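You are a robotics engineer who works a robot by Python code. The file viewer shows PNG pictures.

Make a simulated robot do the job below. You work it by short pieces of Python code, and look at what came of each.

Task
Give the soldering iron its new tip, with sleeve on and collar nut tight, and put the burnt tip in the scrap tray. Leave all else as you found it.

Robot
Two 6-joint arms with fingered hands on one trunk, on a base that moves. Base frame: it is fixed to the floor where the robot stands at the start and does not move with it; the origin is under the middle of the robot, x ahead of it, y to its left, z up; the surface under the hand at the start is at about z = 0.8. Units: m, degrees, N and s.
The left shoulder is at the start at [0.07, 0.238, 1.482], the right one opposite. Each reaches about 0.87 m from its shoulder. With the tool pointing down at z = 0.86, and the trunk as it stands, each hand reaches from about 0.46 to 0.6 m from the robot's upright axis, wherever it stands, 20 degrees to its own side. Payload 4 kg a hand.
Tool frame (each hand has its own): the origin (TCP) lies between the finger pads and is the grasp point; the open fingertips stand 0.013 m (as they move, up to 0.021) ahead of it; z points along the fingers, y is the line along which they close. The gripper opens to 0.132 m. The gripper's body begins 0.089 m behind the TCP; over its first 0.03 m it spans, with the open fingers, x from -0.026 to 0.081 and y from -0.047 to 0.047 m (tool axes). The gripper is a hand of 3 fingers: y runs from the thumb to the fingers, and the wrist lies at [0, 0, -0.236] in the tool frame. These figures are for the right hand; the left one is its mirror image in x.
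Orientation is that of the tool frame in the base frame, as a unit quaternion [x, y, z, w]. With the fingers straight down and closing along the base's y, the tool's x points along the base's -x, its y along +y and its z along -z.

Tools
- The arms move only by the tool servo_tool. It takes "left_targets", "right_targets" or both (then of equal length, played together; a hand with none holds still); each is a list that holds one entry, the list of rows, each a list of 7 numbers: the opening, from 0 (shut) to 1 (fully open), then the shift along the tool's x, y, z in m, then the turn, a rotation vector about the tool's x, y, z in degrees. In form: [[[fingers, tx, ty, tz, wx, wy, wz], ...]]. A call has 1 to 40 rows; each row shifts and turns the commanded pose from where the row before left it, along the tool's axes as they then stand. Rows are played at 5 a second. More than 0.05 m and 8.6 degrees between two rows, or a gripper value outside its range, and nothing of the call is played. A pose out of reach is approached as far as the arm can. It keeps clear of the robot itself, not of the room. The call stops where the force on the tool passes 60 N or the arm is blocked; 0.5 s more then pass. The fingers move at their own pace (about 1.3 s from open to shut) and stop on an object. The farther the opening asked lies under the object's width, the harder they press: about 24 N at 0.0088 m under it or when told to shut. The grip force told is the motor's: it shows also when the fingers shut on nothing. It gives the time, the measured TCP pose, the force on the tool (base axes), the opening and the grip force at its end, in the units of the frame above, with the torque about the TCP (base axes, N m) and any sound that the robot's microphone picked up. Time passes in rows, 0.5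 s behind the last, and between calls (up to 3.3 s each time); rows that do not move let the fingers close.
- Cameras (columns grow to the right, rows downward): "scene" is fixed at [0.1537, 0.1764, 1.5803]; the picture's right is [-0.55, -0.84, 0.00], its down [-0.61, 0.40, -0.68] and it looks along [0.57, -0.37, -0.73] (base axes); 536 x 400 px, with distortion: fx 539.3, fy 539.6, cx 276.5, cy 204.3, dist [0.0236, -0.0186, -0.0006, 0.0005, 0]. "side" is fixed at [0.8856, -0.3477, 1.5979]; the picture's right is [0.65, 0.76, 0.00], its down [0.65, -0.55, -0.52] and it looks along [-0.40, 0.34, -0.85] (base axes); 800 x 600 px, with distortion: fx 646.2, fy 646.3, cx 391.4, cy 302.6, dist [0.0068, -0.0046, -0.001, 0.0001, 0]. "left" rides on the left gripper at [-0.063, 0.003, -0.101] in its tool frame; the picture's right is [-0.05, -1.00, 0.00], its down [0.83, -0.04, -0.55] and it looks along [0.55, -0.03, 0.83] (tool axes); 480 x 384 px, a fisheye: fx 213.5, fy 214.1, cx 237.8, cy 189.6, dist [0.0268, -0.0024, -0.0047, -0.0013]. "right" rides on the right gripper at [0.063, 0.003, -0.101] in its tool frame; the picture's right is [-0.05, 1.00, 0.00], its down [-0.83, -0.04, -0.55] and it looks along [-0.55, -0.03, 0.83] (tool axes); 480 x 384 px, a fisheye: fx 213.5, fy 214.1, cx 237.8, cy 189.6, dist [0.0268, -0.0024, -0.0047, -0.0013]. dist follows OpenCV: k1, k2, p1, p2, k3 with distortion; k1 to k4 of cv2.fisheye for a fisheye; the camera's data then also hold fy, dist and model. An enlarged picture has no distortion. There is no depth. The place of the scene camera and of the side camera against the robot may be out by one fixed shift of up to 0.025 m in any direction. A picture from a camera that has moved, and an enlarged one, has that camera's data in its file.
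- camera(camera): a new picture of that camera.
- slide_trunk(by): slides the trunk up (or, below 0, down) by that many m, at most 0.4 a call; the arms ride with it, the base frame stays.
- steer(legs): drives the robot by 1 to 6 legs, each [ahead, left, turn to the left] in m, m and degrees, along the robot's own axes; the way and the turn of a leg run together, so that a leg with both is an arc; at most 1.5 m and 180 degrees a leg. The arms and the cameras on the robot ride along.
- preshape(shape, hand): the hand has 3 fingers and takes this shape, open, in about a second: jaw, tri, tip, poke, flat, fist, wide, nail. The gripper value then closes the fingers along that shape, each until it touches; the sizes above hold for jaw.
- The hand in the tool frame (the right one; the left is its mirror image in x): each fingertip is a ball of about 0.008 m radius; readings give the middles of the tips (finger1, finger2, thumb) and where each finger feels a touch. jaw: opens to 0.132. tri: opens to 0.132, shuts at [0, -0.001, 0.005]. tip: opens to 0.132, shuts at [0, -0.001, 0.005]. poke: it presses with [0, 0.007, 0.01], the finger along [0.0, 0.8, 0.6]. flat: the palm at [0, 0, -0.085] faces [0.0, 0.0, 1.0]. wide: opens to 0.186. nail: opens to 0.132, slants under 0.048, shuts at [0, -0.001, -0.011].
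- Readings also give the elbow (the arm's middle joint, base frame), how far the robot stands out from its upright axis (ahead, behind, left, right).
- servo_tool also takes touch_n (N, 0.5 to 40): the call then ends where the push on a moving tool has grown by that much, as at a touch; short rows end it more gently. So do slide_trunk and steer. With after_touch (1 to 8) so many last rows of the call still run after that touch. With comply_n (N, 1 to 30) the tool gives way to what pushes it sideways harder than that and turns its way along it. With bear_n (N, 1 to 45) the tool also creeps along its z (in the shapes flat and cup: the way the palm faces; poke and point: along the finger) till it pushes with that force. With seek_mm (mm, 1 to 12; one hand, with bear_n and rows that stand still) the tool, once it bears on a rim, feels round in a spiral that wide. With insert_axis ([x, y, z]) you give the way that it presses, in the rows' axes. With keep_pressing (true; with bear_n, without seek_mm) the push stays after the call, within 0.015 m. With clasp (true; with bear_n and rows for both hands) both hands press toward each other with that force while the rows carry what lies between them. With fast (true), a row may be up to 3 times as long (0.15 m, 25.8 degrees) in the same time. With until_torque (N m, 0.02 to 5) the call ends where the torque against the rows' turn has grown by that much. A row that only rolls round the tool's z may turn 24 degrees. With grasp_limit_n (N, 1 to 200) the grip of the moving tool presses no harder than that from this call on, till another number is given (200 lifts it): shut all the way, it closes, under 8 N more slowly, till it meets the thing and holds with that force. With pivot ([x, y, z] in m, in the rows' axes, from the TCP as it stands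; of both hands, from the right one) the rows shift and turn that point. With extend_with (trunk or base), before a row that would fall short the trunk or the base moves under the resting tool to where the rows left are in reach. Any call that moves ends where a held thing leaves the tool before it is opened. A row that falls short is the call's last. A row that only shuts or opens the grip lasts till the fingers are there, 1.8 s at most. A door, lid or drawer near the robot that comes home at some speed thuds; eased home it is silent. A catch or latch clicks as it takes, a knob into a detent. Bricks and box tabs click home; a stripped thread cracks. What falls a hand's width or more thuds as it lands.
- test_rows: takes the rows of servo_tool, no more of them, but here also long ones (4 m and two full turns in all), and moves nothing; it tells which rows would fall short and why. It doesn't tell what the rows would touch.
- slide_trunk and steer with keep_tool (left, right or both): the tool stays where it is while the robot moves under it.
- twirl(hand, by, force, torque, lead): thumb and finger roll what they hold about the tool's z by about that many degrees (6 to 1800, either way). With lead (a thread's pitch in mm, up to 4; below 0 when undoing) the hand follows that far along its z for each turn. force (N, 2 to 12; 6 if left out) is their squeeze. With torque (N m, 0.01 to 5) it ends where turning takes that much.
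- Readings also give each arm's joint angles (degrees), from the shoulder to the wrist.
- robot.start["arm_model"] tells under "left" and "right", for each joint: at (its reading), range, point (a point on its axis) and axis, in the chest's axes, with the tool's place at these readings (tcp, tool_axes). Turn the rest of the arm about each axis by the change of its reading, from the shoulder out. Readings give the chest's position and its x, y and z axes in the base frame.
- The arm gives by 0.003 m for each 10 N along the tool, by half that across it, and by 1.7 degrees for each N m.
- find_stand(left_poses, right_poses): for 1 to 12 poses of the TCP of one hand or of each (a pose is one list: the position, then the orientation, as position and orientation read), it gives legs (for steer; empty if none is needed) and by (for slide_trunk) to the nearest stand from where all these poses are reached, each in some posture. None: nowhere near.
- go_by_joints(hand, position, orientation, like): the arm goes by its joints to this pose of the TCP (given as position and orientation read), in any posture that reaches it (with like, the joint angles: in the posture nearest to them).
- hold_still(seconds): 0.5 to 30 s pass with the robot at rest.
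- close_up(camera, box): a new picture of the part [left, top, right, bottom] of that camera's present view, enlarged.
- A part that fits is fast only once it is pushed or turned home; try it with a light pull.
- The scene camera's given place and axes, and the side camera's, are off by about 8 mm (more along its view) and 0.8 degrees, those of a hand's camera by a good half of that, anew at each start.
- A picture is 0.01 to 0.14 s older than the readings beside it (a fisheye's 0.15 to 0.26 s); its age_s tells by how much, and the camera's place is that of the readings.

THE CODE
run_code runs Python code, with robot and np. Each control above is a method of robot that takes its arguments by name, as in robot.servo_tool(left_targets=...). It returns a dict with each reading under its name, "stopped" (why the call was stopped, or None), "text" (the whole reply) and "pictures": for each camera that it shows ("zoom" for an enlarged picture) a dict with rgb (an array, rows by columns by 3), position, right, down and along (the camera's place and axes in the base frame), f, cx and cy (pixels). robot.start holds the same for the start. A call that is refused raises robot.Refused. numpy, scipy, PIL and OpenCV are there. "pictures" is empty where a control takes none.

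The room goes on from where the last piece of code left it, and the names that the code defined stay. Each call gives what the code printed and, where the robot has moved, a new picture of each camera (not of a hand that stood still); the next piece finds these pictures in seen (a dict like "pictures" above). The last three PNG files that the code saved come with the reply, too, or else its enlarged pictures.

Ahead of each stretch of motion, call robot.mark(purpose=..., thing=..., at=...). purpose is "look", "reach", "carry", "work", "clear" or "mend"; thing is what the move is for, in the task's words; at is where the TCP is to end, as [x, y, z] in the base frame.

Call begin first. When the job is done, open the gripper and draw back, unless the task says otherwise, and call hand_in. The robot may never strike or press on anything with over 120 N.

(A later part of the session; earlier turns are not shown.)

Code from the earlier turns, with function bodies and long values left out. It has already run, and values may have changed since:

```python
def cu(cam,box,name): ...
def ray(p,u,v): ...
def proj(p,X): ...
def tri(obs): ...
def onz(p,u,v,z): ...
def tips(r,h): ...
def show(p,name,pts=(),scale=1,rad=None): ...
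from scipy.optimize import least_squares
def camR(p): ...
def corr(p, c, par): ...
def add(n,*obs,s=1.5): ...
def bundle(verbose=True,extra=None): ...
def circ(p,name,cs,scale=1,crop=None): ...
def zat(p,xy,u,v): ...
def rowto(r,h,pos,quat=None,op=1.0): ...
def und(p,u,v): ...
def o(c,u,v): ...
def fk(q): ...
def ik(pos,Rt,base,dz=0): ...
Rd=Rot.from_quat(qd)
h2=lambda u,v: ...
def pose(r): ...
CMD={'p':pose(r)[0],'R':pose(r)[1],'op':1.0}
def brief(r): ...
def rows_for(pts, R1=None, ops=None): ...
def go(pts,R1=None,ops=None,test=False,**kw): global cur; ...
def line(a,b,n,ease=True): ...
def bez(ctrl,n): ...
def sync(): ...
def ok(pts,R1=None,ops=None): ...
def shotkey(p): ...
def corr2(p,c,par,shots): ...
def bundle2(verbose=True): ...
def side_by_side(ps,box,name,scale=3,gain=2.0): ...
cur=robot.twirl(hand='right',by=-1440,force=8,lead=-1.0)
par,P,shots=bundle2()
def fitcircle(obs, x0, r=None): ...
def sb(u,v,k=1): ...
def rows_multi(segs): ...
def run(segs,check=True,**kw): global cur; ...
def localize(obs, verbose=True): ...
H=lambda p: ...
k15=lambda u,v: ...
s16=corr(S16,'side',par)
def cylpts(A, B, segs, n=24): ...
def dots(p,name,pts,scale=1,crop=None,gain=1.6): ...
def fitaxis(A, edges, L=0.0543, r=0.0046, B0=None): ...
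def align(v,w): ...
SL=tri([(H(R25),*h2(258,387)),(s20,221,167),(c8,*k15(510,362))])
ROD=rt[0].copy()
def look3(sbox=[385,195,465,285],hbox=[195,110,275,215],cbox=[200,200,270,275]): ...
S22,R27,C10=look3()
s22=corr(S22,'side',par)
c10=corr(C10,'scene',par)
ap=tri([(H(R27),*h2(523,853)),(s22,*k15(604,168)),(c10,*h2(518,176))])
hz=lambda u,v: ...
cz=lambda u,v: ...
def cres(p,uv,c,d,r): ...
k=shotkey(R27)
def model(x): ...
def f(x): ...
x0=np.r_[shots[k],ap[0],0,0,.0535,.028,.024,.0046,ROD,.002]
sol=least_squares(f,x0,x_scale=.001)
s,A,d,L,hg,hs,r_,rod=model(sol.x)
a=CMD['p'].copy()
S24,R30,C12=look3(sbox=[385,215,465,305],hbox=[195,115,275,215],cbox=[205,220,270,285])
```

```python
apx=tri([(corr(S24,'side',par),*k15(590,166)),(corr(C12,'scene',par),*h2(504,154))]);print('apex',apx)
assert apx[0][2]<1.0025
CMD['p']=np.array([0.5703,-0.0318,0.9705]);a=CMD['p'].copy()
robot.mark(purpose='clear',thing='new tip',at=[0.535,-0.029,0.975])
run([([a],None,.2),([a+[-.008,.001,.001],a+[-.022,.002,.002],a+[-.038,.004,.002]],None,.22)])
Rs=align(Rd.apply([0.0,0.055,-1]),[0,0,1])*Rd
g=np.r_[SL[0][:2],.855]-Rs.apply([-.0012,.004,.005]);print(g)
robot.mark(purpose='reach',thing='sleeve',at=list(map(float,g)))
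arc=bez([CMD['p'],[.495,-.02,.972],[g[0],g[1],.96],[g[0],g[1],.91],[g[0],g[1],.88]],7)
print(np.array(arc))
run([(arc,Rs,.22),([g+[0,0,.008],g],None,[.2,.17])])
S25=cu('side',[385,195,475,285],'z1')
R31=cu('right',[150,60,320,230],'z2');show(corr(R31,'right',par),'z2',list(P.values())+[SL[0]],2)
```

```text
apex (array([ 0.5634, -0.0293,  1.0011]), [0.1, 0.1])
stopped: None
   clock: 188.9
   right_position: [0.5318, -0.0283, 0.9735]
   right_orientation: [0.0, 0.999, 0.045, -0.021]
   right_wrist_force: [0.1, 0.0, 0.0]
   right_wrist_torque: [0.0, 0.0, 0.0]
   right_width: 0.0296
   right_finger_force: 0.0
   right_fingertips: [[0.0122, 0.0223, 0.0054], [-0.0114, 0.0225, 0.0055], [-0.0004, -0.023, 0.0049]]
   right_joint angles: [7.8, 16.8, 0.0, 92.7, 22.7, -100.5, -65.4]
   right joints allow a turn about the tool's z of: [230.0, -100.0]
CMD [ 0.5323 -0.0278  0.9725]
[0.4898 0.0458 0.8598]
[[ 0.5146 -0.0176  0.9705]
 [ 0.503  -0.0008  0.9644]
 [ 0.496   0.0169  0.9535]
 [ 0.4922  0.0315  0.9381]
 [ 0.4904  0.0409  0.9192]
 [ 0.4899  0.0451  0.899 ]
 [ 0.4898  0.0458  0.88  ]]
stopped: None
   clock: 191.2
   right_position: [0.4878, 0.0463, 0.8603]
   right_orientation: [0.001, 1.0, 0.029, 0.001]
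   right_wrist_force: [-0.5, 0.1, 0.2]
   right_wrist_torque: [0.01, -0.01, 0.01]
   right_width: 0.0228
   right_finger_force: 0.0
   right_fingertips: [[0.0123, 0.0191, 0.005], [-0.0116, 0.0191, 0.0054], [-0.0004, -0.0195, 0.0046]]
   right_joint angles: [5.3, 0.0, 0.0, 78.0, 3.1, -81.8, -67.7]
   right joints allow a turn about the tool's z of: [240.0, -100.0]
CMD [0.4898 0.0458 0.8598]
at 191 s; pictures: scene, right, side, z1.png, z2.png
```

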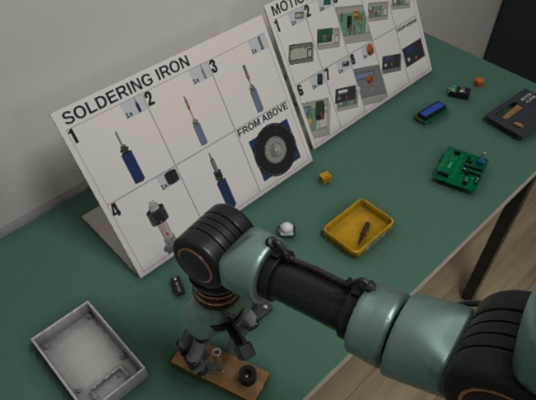

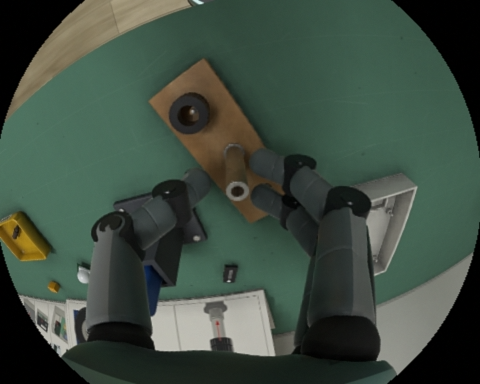

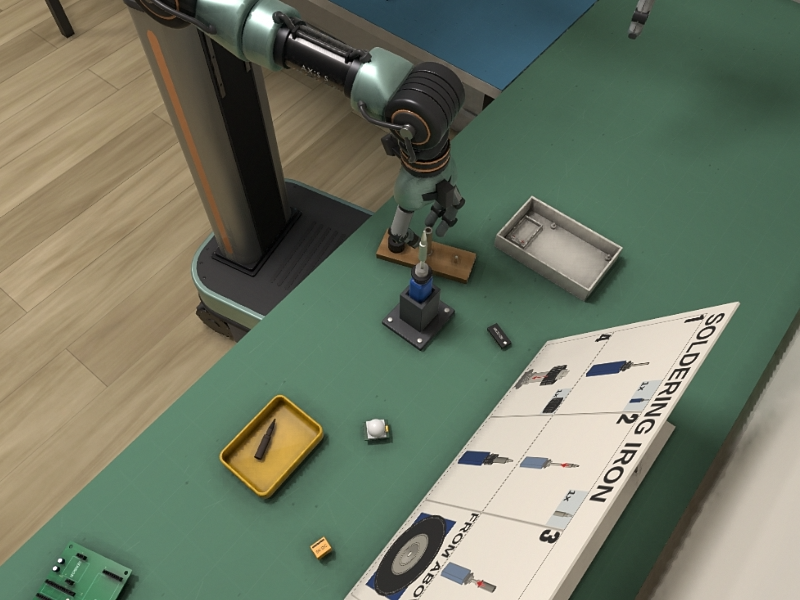

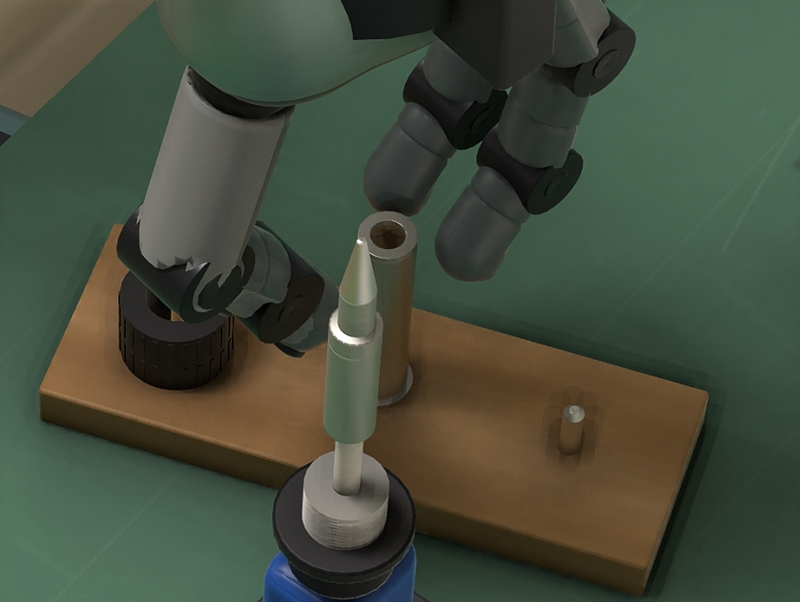

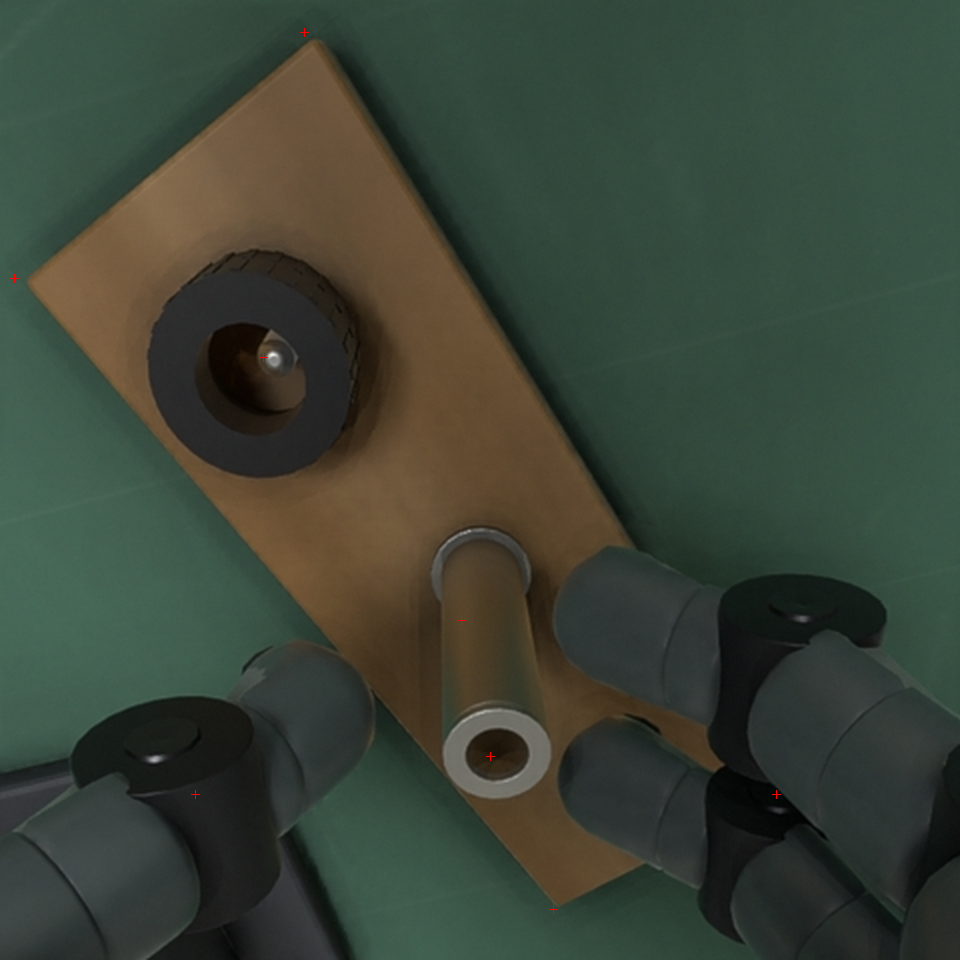

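```python
run([([CMD['p']],None,0.)],grasp_limit_n=4)
S26=cu('side',[385,195,475,285],'z1')
R32=cu('right',[150,60,320,230],'z2');show(corr(R32,'right',par),'z2',list(P.values())+[SL[0]],2)
```

```text
stopped: None
   clock: 192.5
   right_position: [0.4874, 0.0461, 0.8604]
   right_orientation: [0.001, 1.0, 0.029, 0.001]
   right_wrist_force: [0.1, -0.2, 0.1]
   right_mean force: [0.03, -0.12, 0.15]
   right_wrist_torque: [0.02, 0.02, -0.03]
   right_width: 0.0019
   right_finger_force: 4.0
   right_fingertips: [[0.0126, 0.0071, 0.0055], [-0.0122, 0.0083, 0.0067], [-0.0003, -0.0108, 0.0035]]
   right_touch: [[0.0051, 0.0065, 0.0052], [-0.0061, 0.005, 0.0053], [-0.0021, -0.0031, 0.0035]]
   right_joint angles: [5.2, 0.0, 0.0, 78.1, 3.1, -81.8, -67.7]
   right joints allow a turn about the tool's z of: [240.0, -100.0]
CMD [0.4898 0.0458 0.8598]
at 192 s; pictures: scene, right, side, z1.png, z2.png
```

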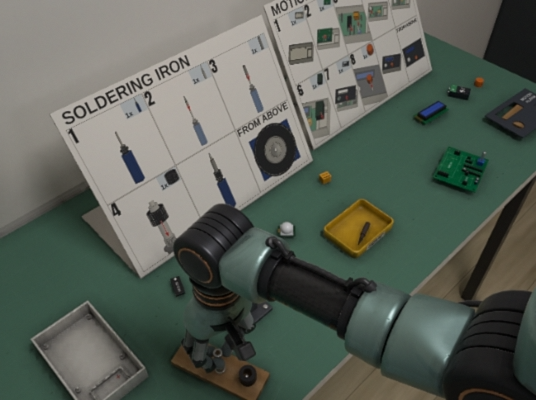

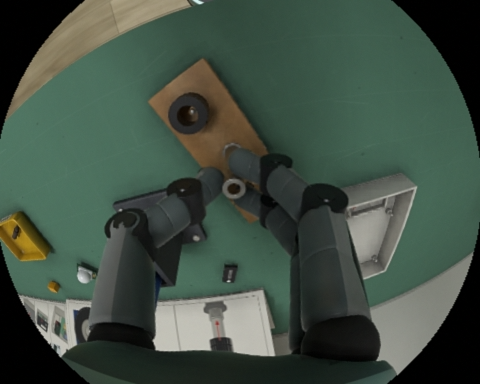

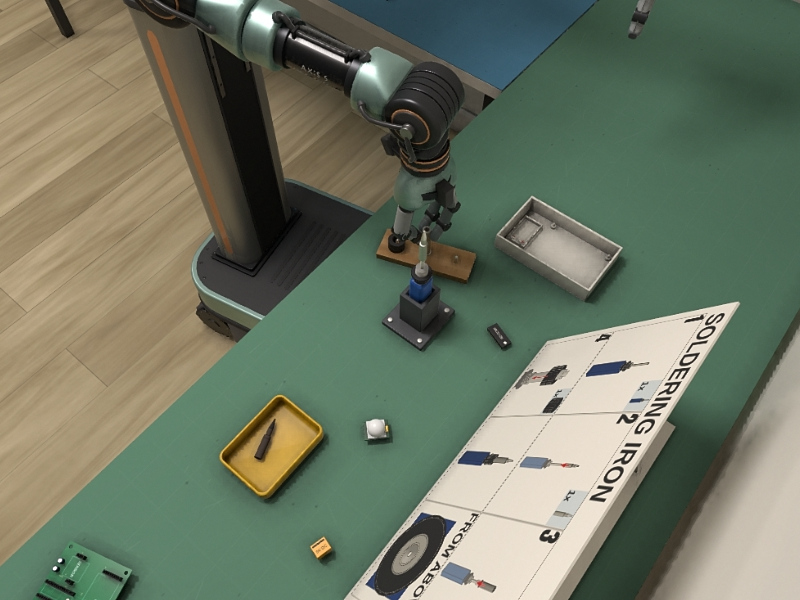

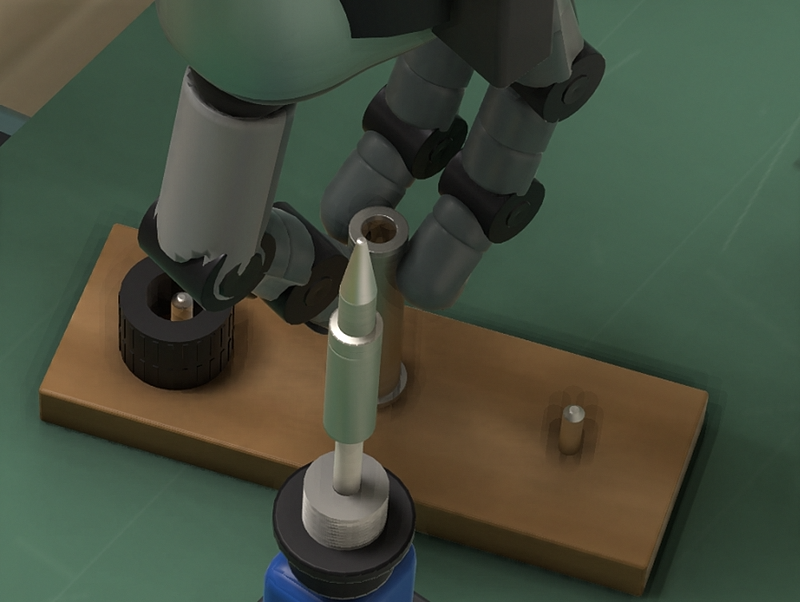

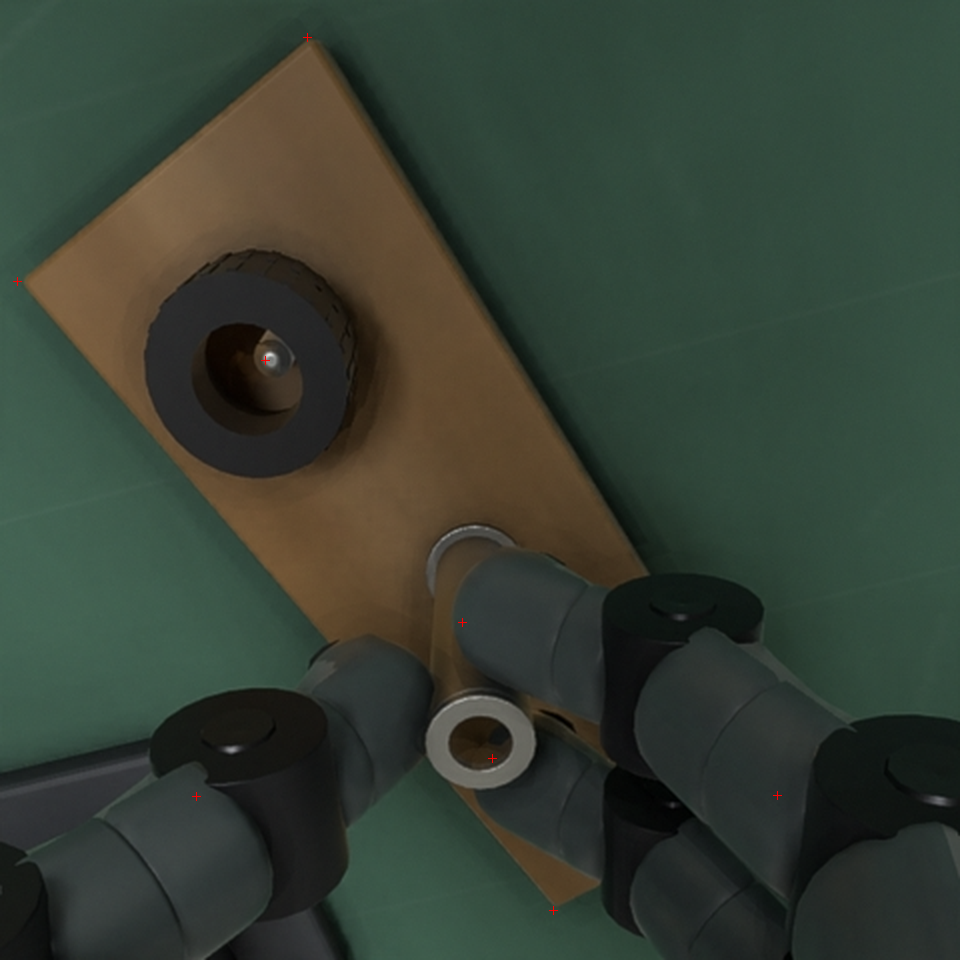

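```python
CMD['p']=np.array([0.4885,0.0458,0.860]);a=CMD['p'].copy()
g=np.array([.5606,-.0322,1.053])
robot.mark(purpose='carry',thing='sleeve',at=[float(g[0]),float(g[1]),0.974])
up=[a+[0,0,d] for d in(.003,.009,.018,.032)]
arc=bez([up[-1],[a[0],a[1],.96],[.52,.055,1.03],[.556,.02,1.064],[g[0],g[1]+.012,1.058],g],12)
print(np.array(arc))
run([(up,None,0.),(arc,None,0.)],grasp_limit_n=4)
S27,R33,C13=look3(sbox=[385,170,465,285],hbox=[190,85,280,210],cbox=[200,185,270,275])
```

```text
[[ 0.4905  0.0462  0.9203]
 [ 0.496   0.0462  0.9476]
 [ 0.5039  0.0449  0.973 ]
 [ 0.5132  0.0415  0.9956]
 [ 0.5232  0.0358  1.0149]
 [ 0.533   0.0279  1.0305]
 [ 0.5418  0.018   1.0421]
 [ 0.5491  0.0068  1.05  ]
 [ 0.5547 -0.0048  1.0543]
 [ 0.5583 -0.0159  1.0557]
 [ 0.5601 -0.0254  1.0549]
 [ 0.5606 -0.0322  1.053 ]]
stopped: None
   clock: 196.3
   right_position: [0.5616, -0.0323, 1.0532]
   right_orientation: [0.001, 1.0, 0.029, 0.0]
   right_wrist_force: [0.9, -0.3, -0.5]
   right_wrist_torque: [0.05, -0.04, -0.02]
   right_width: 0.0
   right_finger_force: 3.8
   right_fingertips: [[0.012, 0.0055, 0.0057], [-0.0118, 0.008, 0.0066], [0.0001, -0.0106, 0.0046]]
   right_touch: [[0.0051, 0.0052, 0.0049], [-0.0063, 0.0046, 0.0057], [-0.0019, -0.0035, 0.0055]]
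   right_joint angles: [14.2, 19.5, 0.0, 99.0, 23.7, -110.9, -62.9]
   right joints allow a turn about the tool's z of: [230.0, -100.0]
CMD [ 0.5606 -0.0322  1.053 ]
at 196 s; pictures: scene, right, side, z1.png, z2.png, z3.png
```

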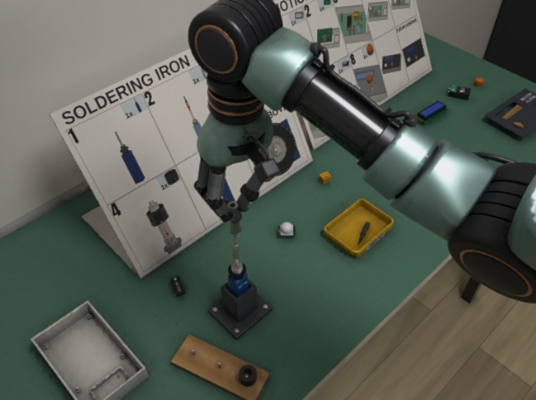

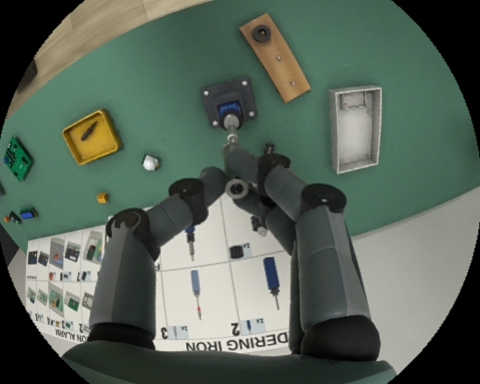

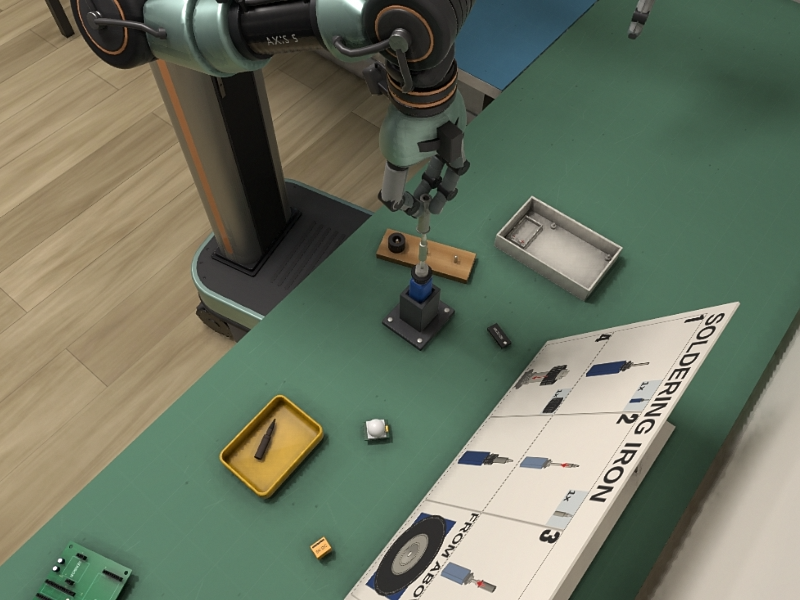

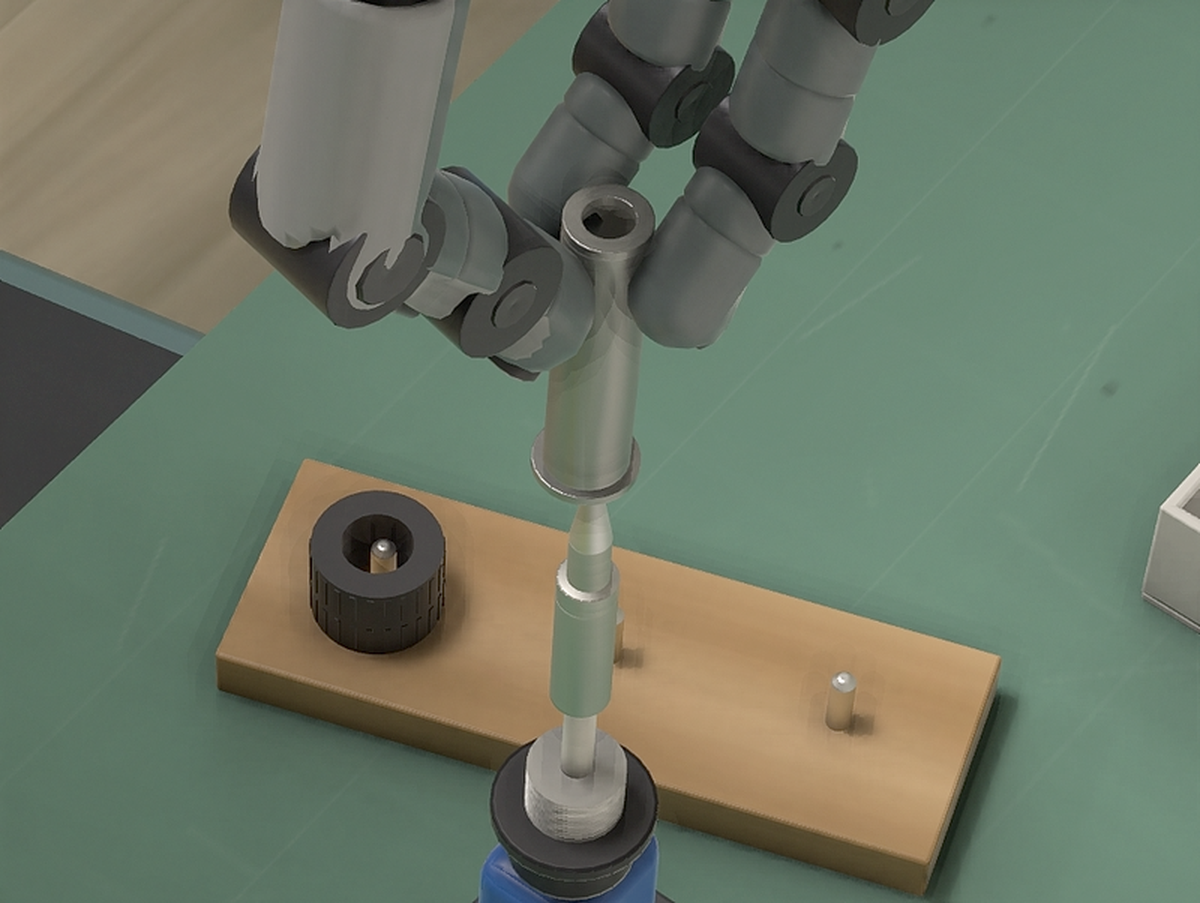

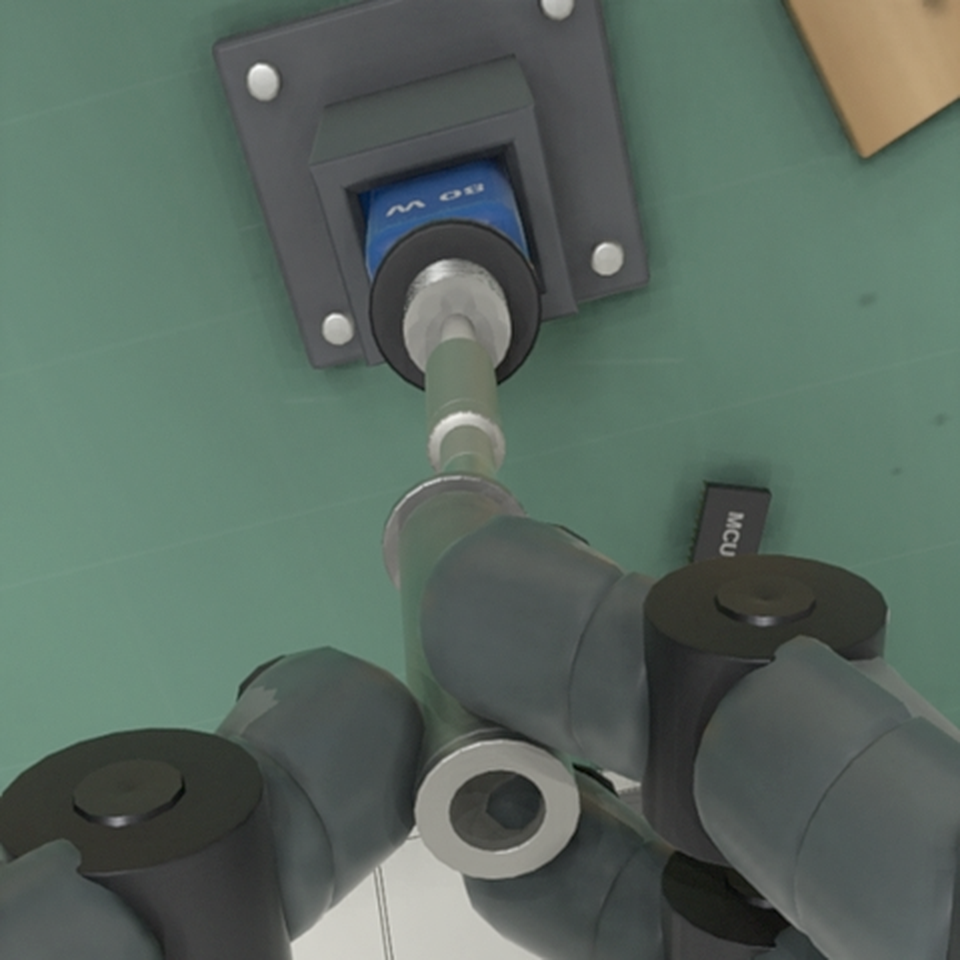

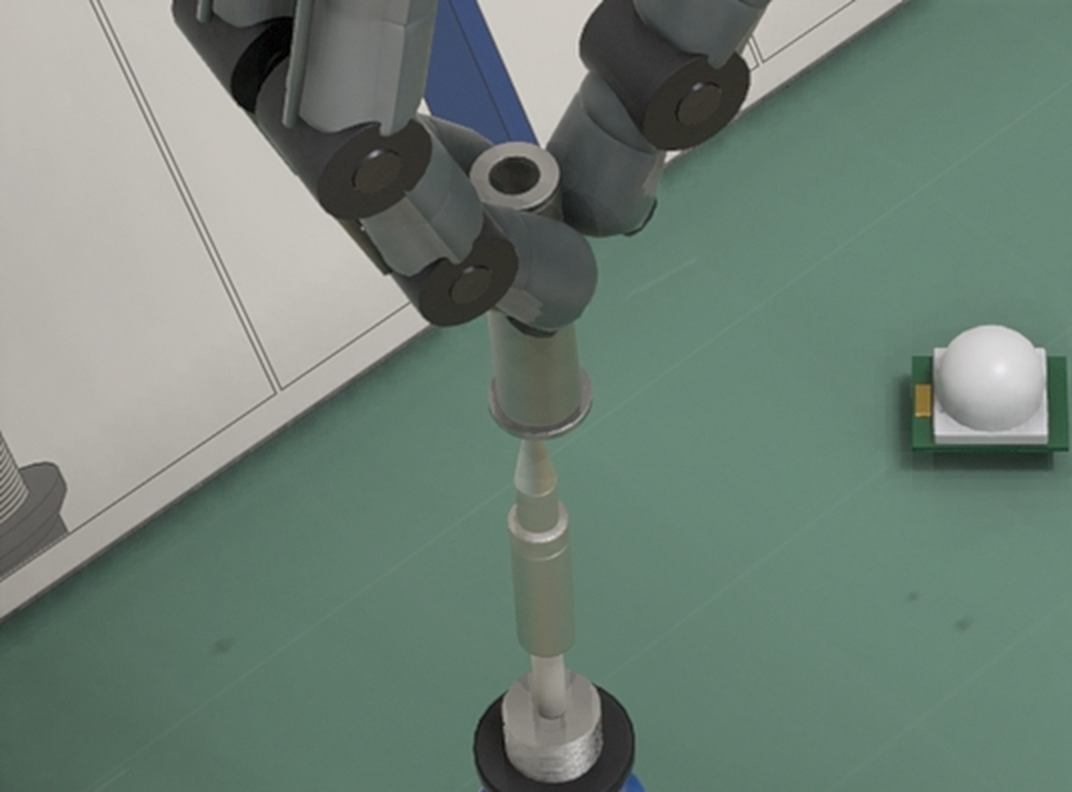

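```python
r33=cur
pt=localize([('sA',R33,*h2(263,81)),('sB',R33,*h2(338,328)),('sC',R33,*h2(607,258)),('rodbase',R33,*h2(457,331))]);print(pt)
s27=corr(S27,'side',par);c13=corr(C13,'scene',par)
top=tri([(H(R33),*h2(497,809)),(s27,*k15(608.5,218)),(c13,*h2(515,175))]);print('top',top)
fl=tri([(H(R33),*h2(458,546)),(s27,*k15(586,458)),(c13,*h2(540.5,395))]);print('flange',fl)
sh=tri([(H(R33),*h2(467,447)),(s27,*k15(588,577)),(c13,*h2(538,521))]);print('tip shoulder',sh)
d=top[0]-fl[0];d/=np.linalg.norm(d);print(d,'mouth - tip',(fl[0]-sh[0])*1000)
```

```text
shot [0.173  1.2606 0.1548] [ 0.0696 -0.0082 -0.0097] res [-0.1 -0.2 -0.3  0.2  0.1  0.   0.9  0.1]
[ 0.5618 -0.031   1.0534]
top (array([ 0.5625, -0.0287,  1.0583]), [0.5, 0.2, 0.4])
flange (array([ 0.5629, -0.0304,  1.0072]), [0.4, 0.2, 0.4])
tip shoulder (array([ 0.5633, -0.0286,  0.9771]), [0.4, 0.2, 0.3])
[-0.0087  0.0333  0.9994] mouth - tip [-0.3173 -1.8424 30.0359]
at 196 s; pictures: none, as the robot has not moved
```

```python
a=CMD['p'].copy()
R1=align(d,[0,0,1])*CMD['R']
robot.mark(purpose='work',thing='sleeve',at=[float(a[0]),float(a[1]),0.974])
run([([a+[.0004,.0001,-.002],a+[.0007,.0003,-.006]],R1,0.),([a+[.0007,.0003,-z] for z in(.011,.016,.021,.025)],None,0.)],touch_n=2)
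S28,R34,C14=look3(sbox=[385,190,465,285],hbox=[190,85,280,210],cbox=[200,205,270,280])
```

```text
stopped: None
   clock: 198.0
   right_position: [0.5616, -0.0307, 1.0276]
   right_orientation: [0.001, 0.999, 0.045, -0.003]
   right_wrist_force: [1.2, 0.5, -0.2]
   right_wrist_torque: [-0.02, -0.01, -0.01]
   right_width: 0.0
   right_finger_force: 3.8
   right_fingertips: [[0.0118, 0.0058, 0.0042], [-0.0118, 0.008, 0.0066], [0.0001, -0.0106, 0.0046]]
   right_touch: [[0.0047, 0.0049, 0.0051], [-0.0058, 0.005, 0.0054], [-0.0004, -0.003, 0.0047]]
   right_joint angles: [12.9, 19.6, 0.0, 95.6, 25.1, -106.2, -63.8]
   right joints allow a turn about the tool's z of: [230.0, -100.0]
CMD [ 0.5613 -0.0319  1.028 ]
at 198 s; pictures: scene, right, side, z1.png, z2.png, z3.png
```

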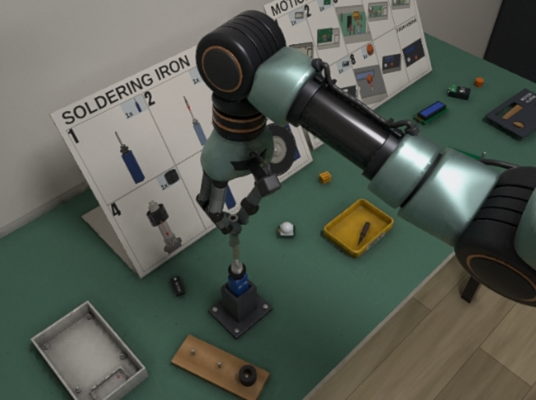

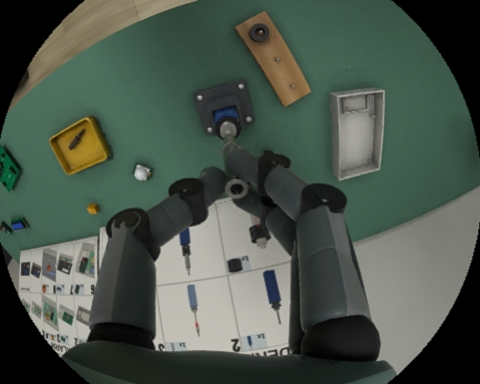

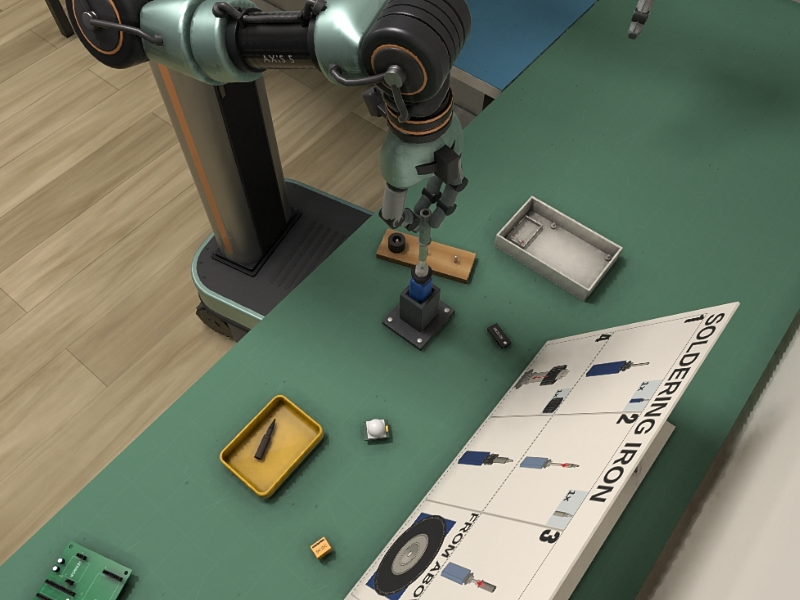

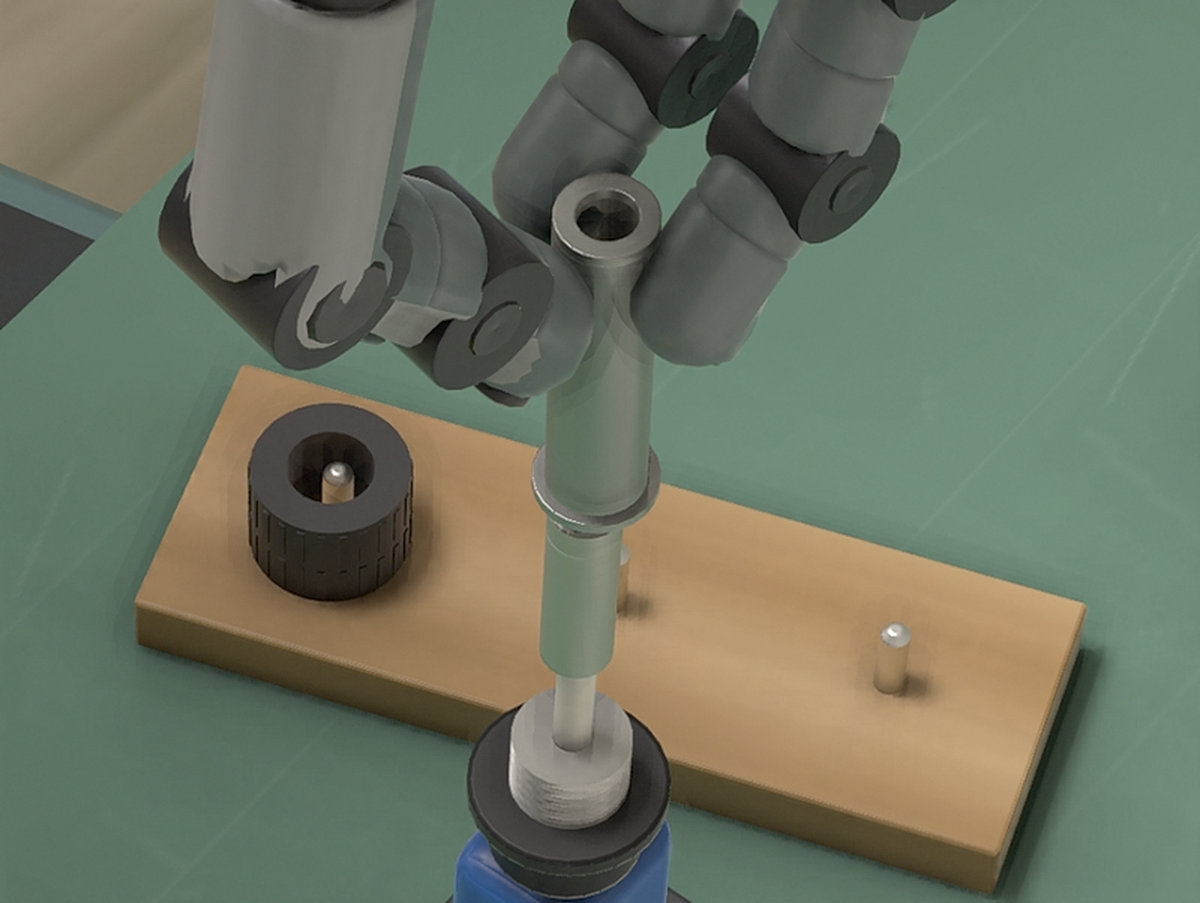

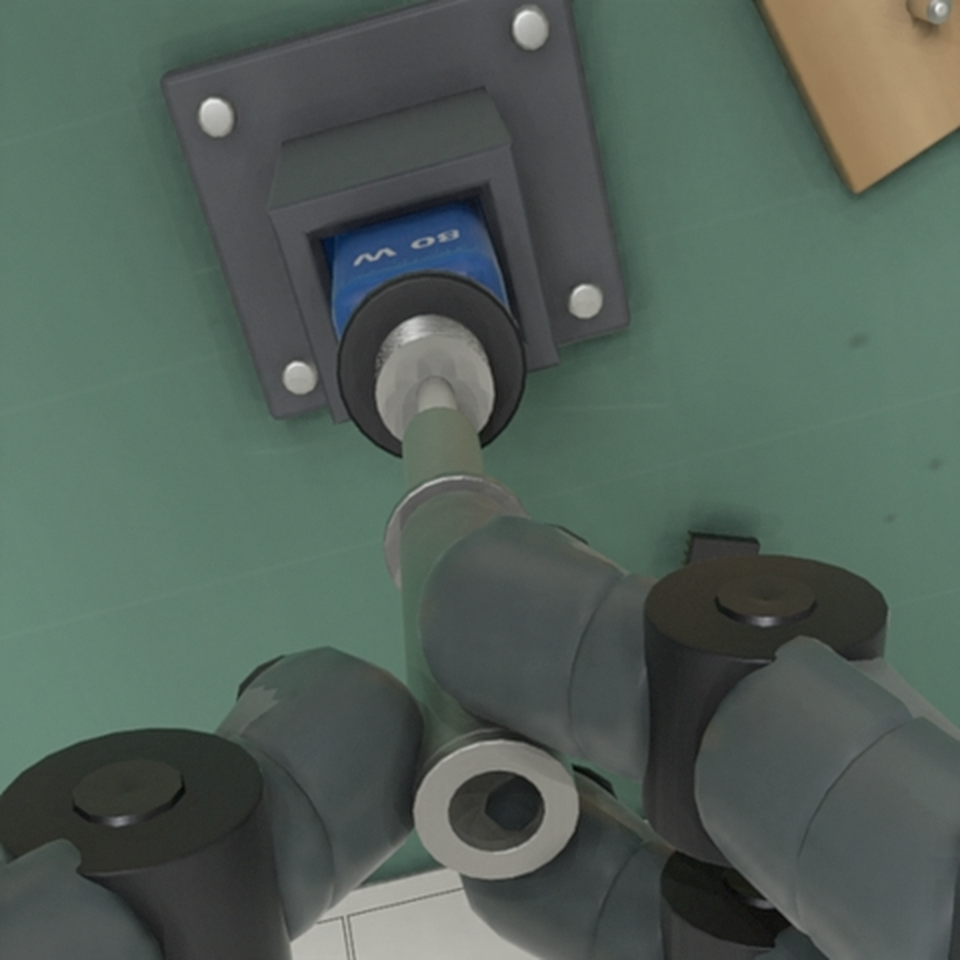

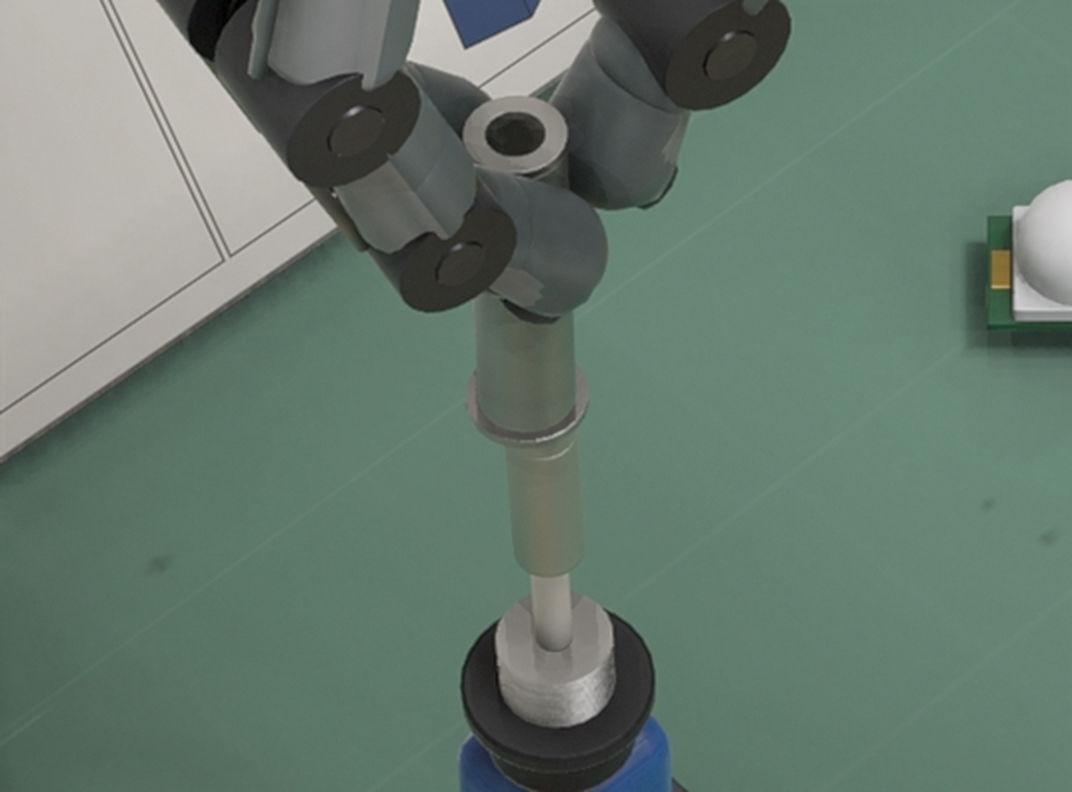

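```python
a=CMD['p'].copy();b=a+[-.0007,-.0008,0]
run([([b-[0,0,z] for z in(.001,.003,.005,.007,.010,.015,.020,.025,.030,.035,.040,.045,.049,.051,.053,.055,.057)],None,0.)],touch_n=2.5)
S29,R35,C15=look3(sbox=[385,210,465,300],hbox=[190,85,280,210],cbox=[200,215,270,290])
```

```text
stopped: stopped in row 5 (right hand): the force on the tool changed by as much as was asked; the commanded pose now lies on the row's line, as far along as the tool got
   clock: 199.5
   right_position: [0.5609, -0.0321, 1.0232]
   right_orientation: [0.001, 0.999, 0.045, -0.003]
   right_wrist_force: [0.3, 0.5, -0.2]
   right_wrist_torque: [-0.01, 0.01, -0.03]
   right_width: 0.0
   right_finger_force: 3.4
   right_fingertips: [[0.0118, 0.0058, 0.0042], [-0.0118, 0.008, 0.0066], [0.0001, -0.0106, 0.0046]]
   right_touch: [[0.0055, 0.0048, 0.0048], [-0.0062, 0.0051, 0.0067], [-0.0007, -0.0028, 0.0047]]
   right_joint angles: [12.4, 19.7, 0.0, 95.4, 25.2, -105.5, -64.0]
   right joints allow a turn about the tool's z of: [230.0, -100.0]
   stopped in row 5 (right hand): the force on the tool changed by as much as was asked; the commanded pose now lies on the row's line, as far along as the tool got
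CMD [ 0.5606 -0.0327  0.971 ]
at 200 s; pictures: scene, right, side, z1.png, z2.png, z3.png
```

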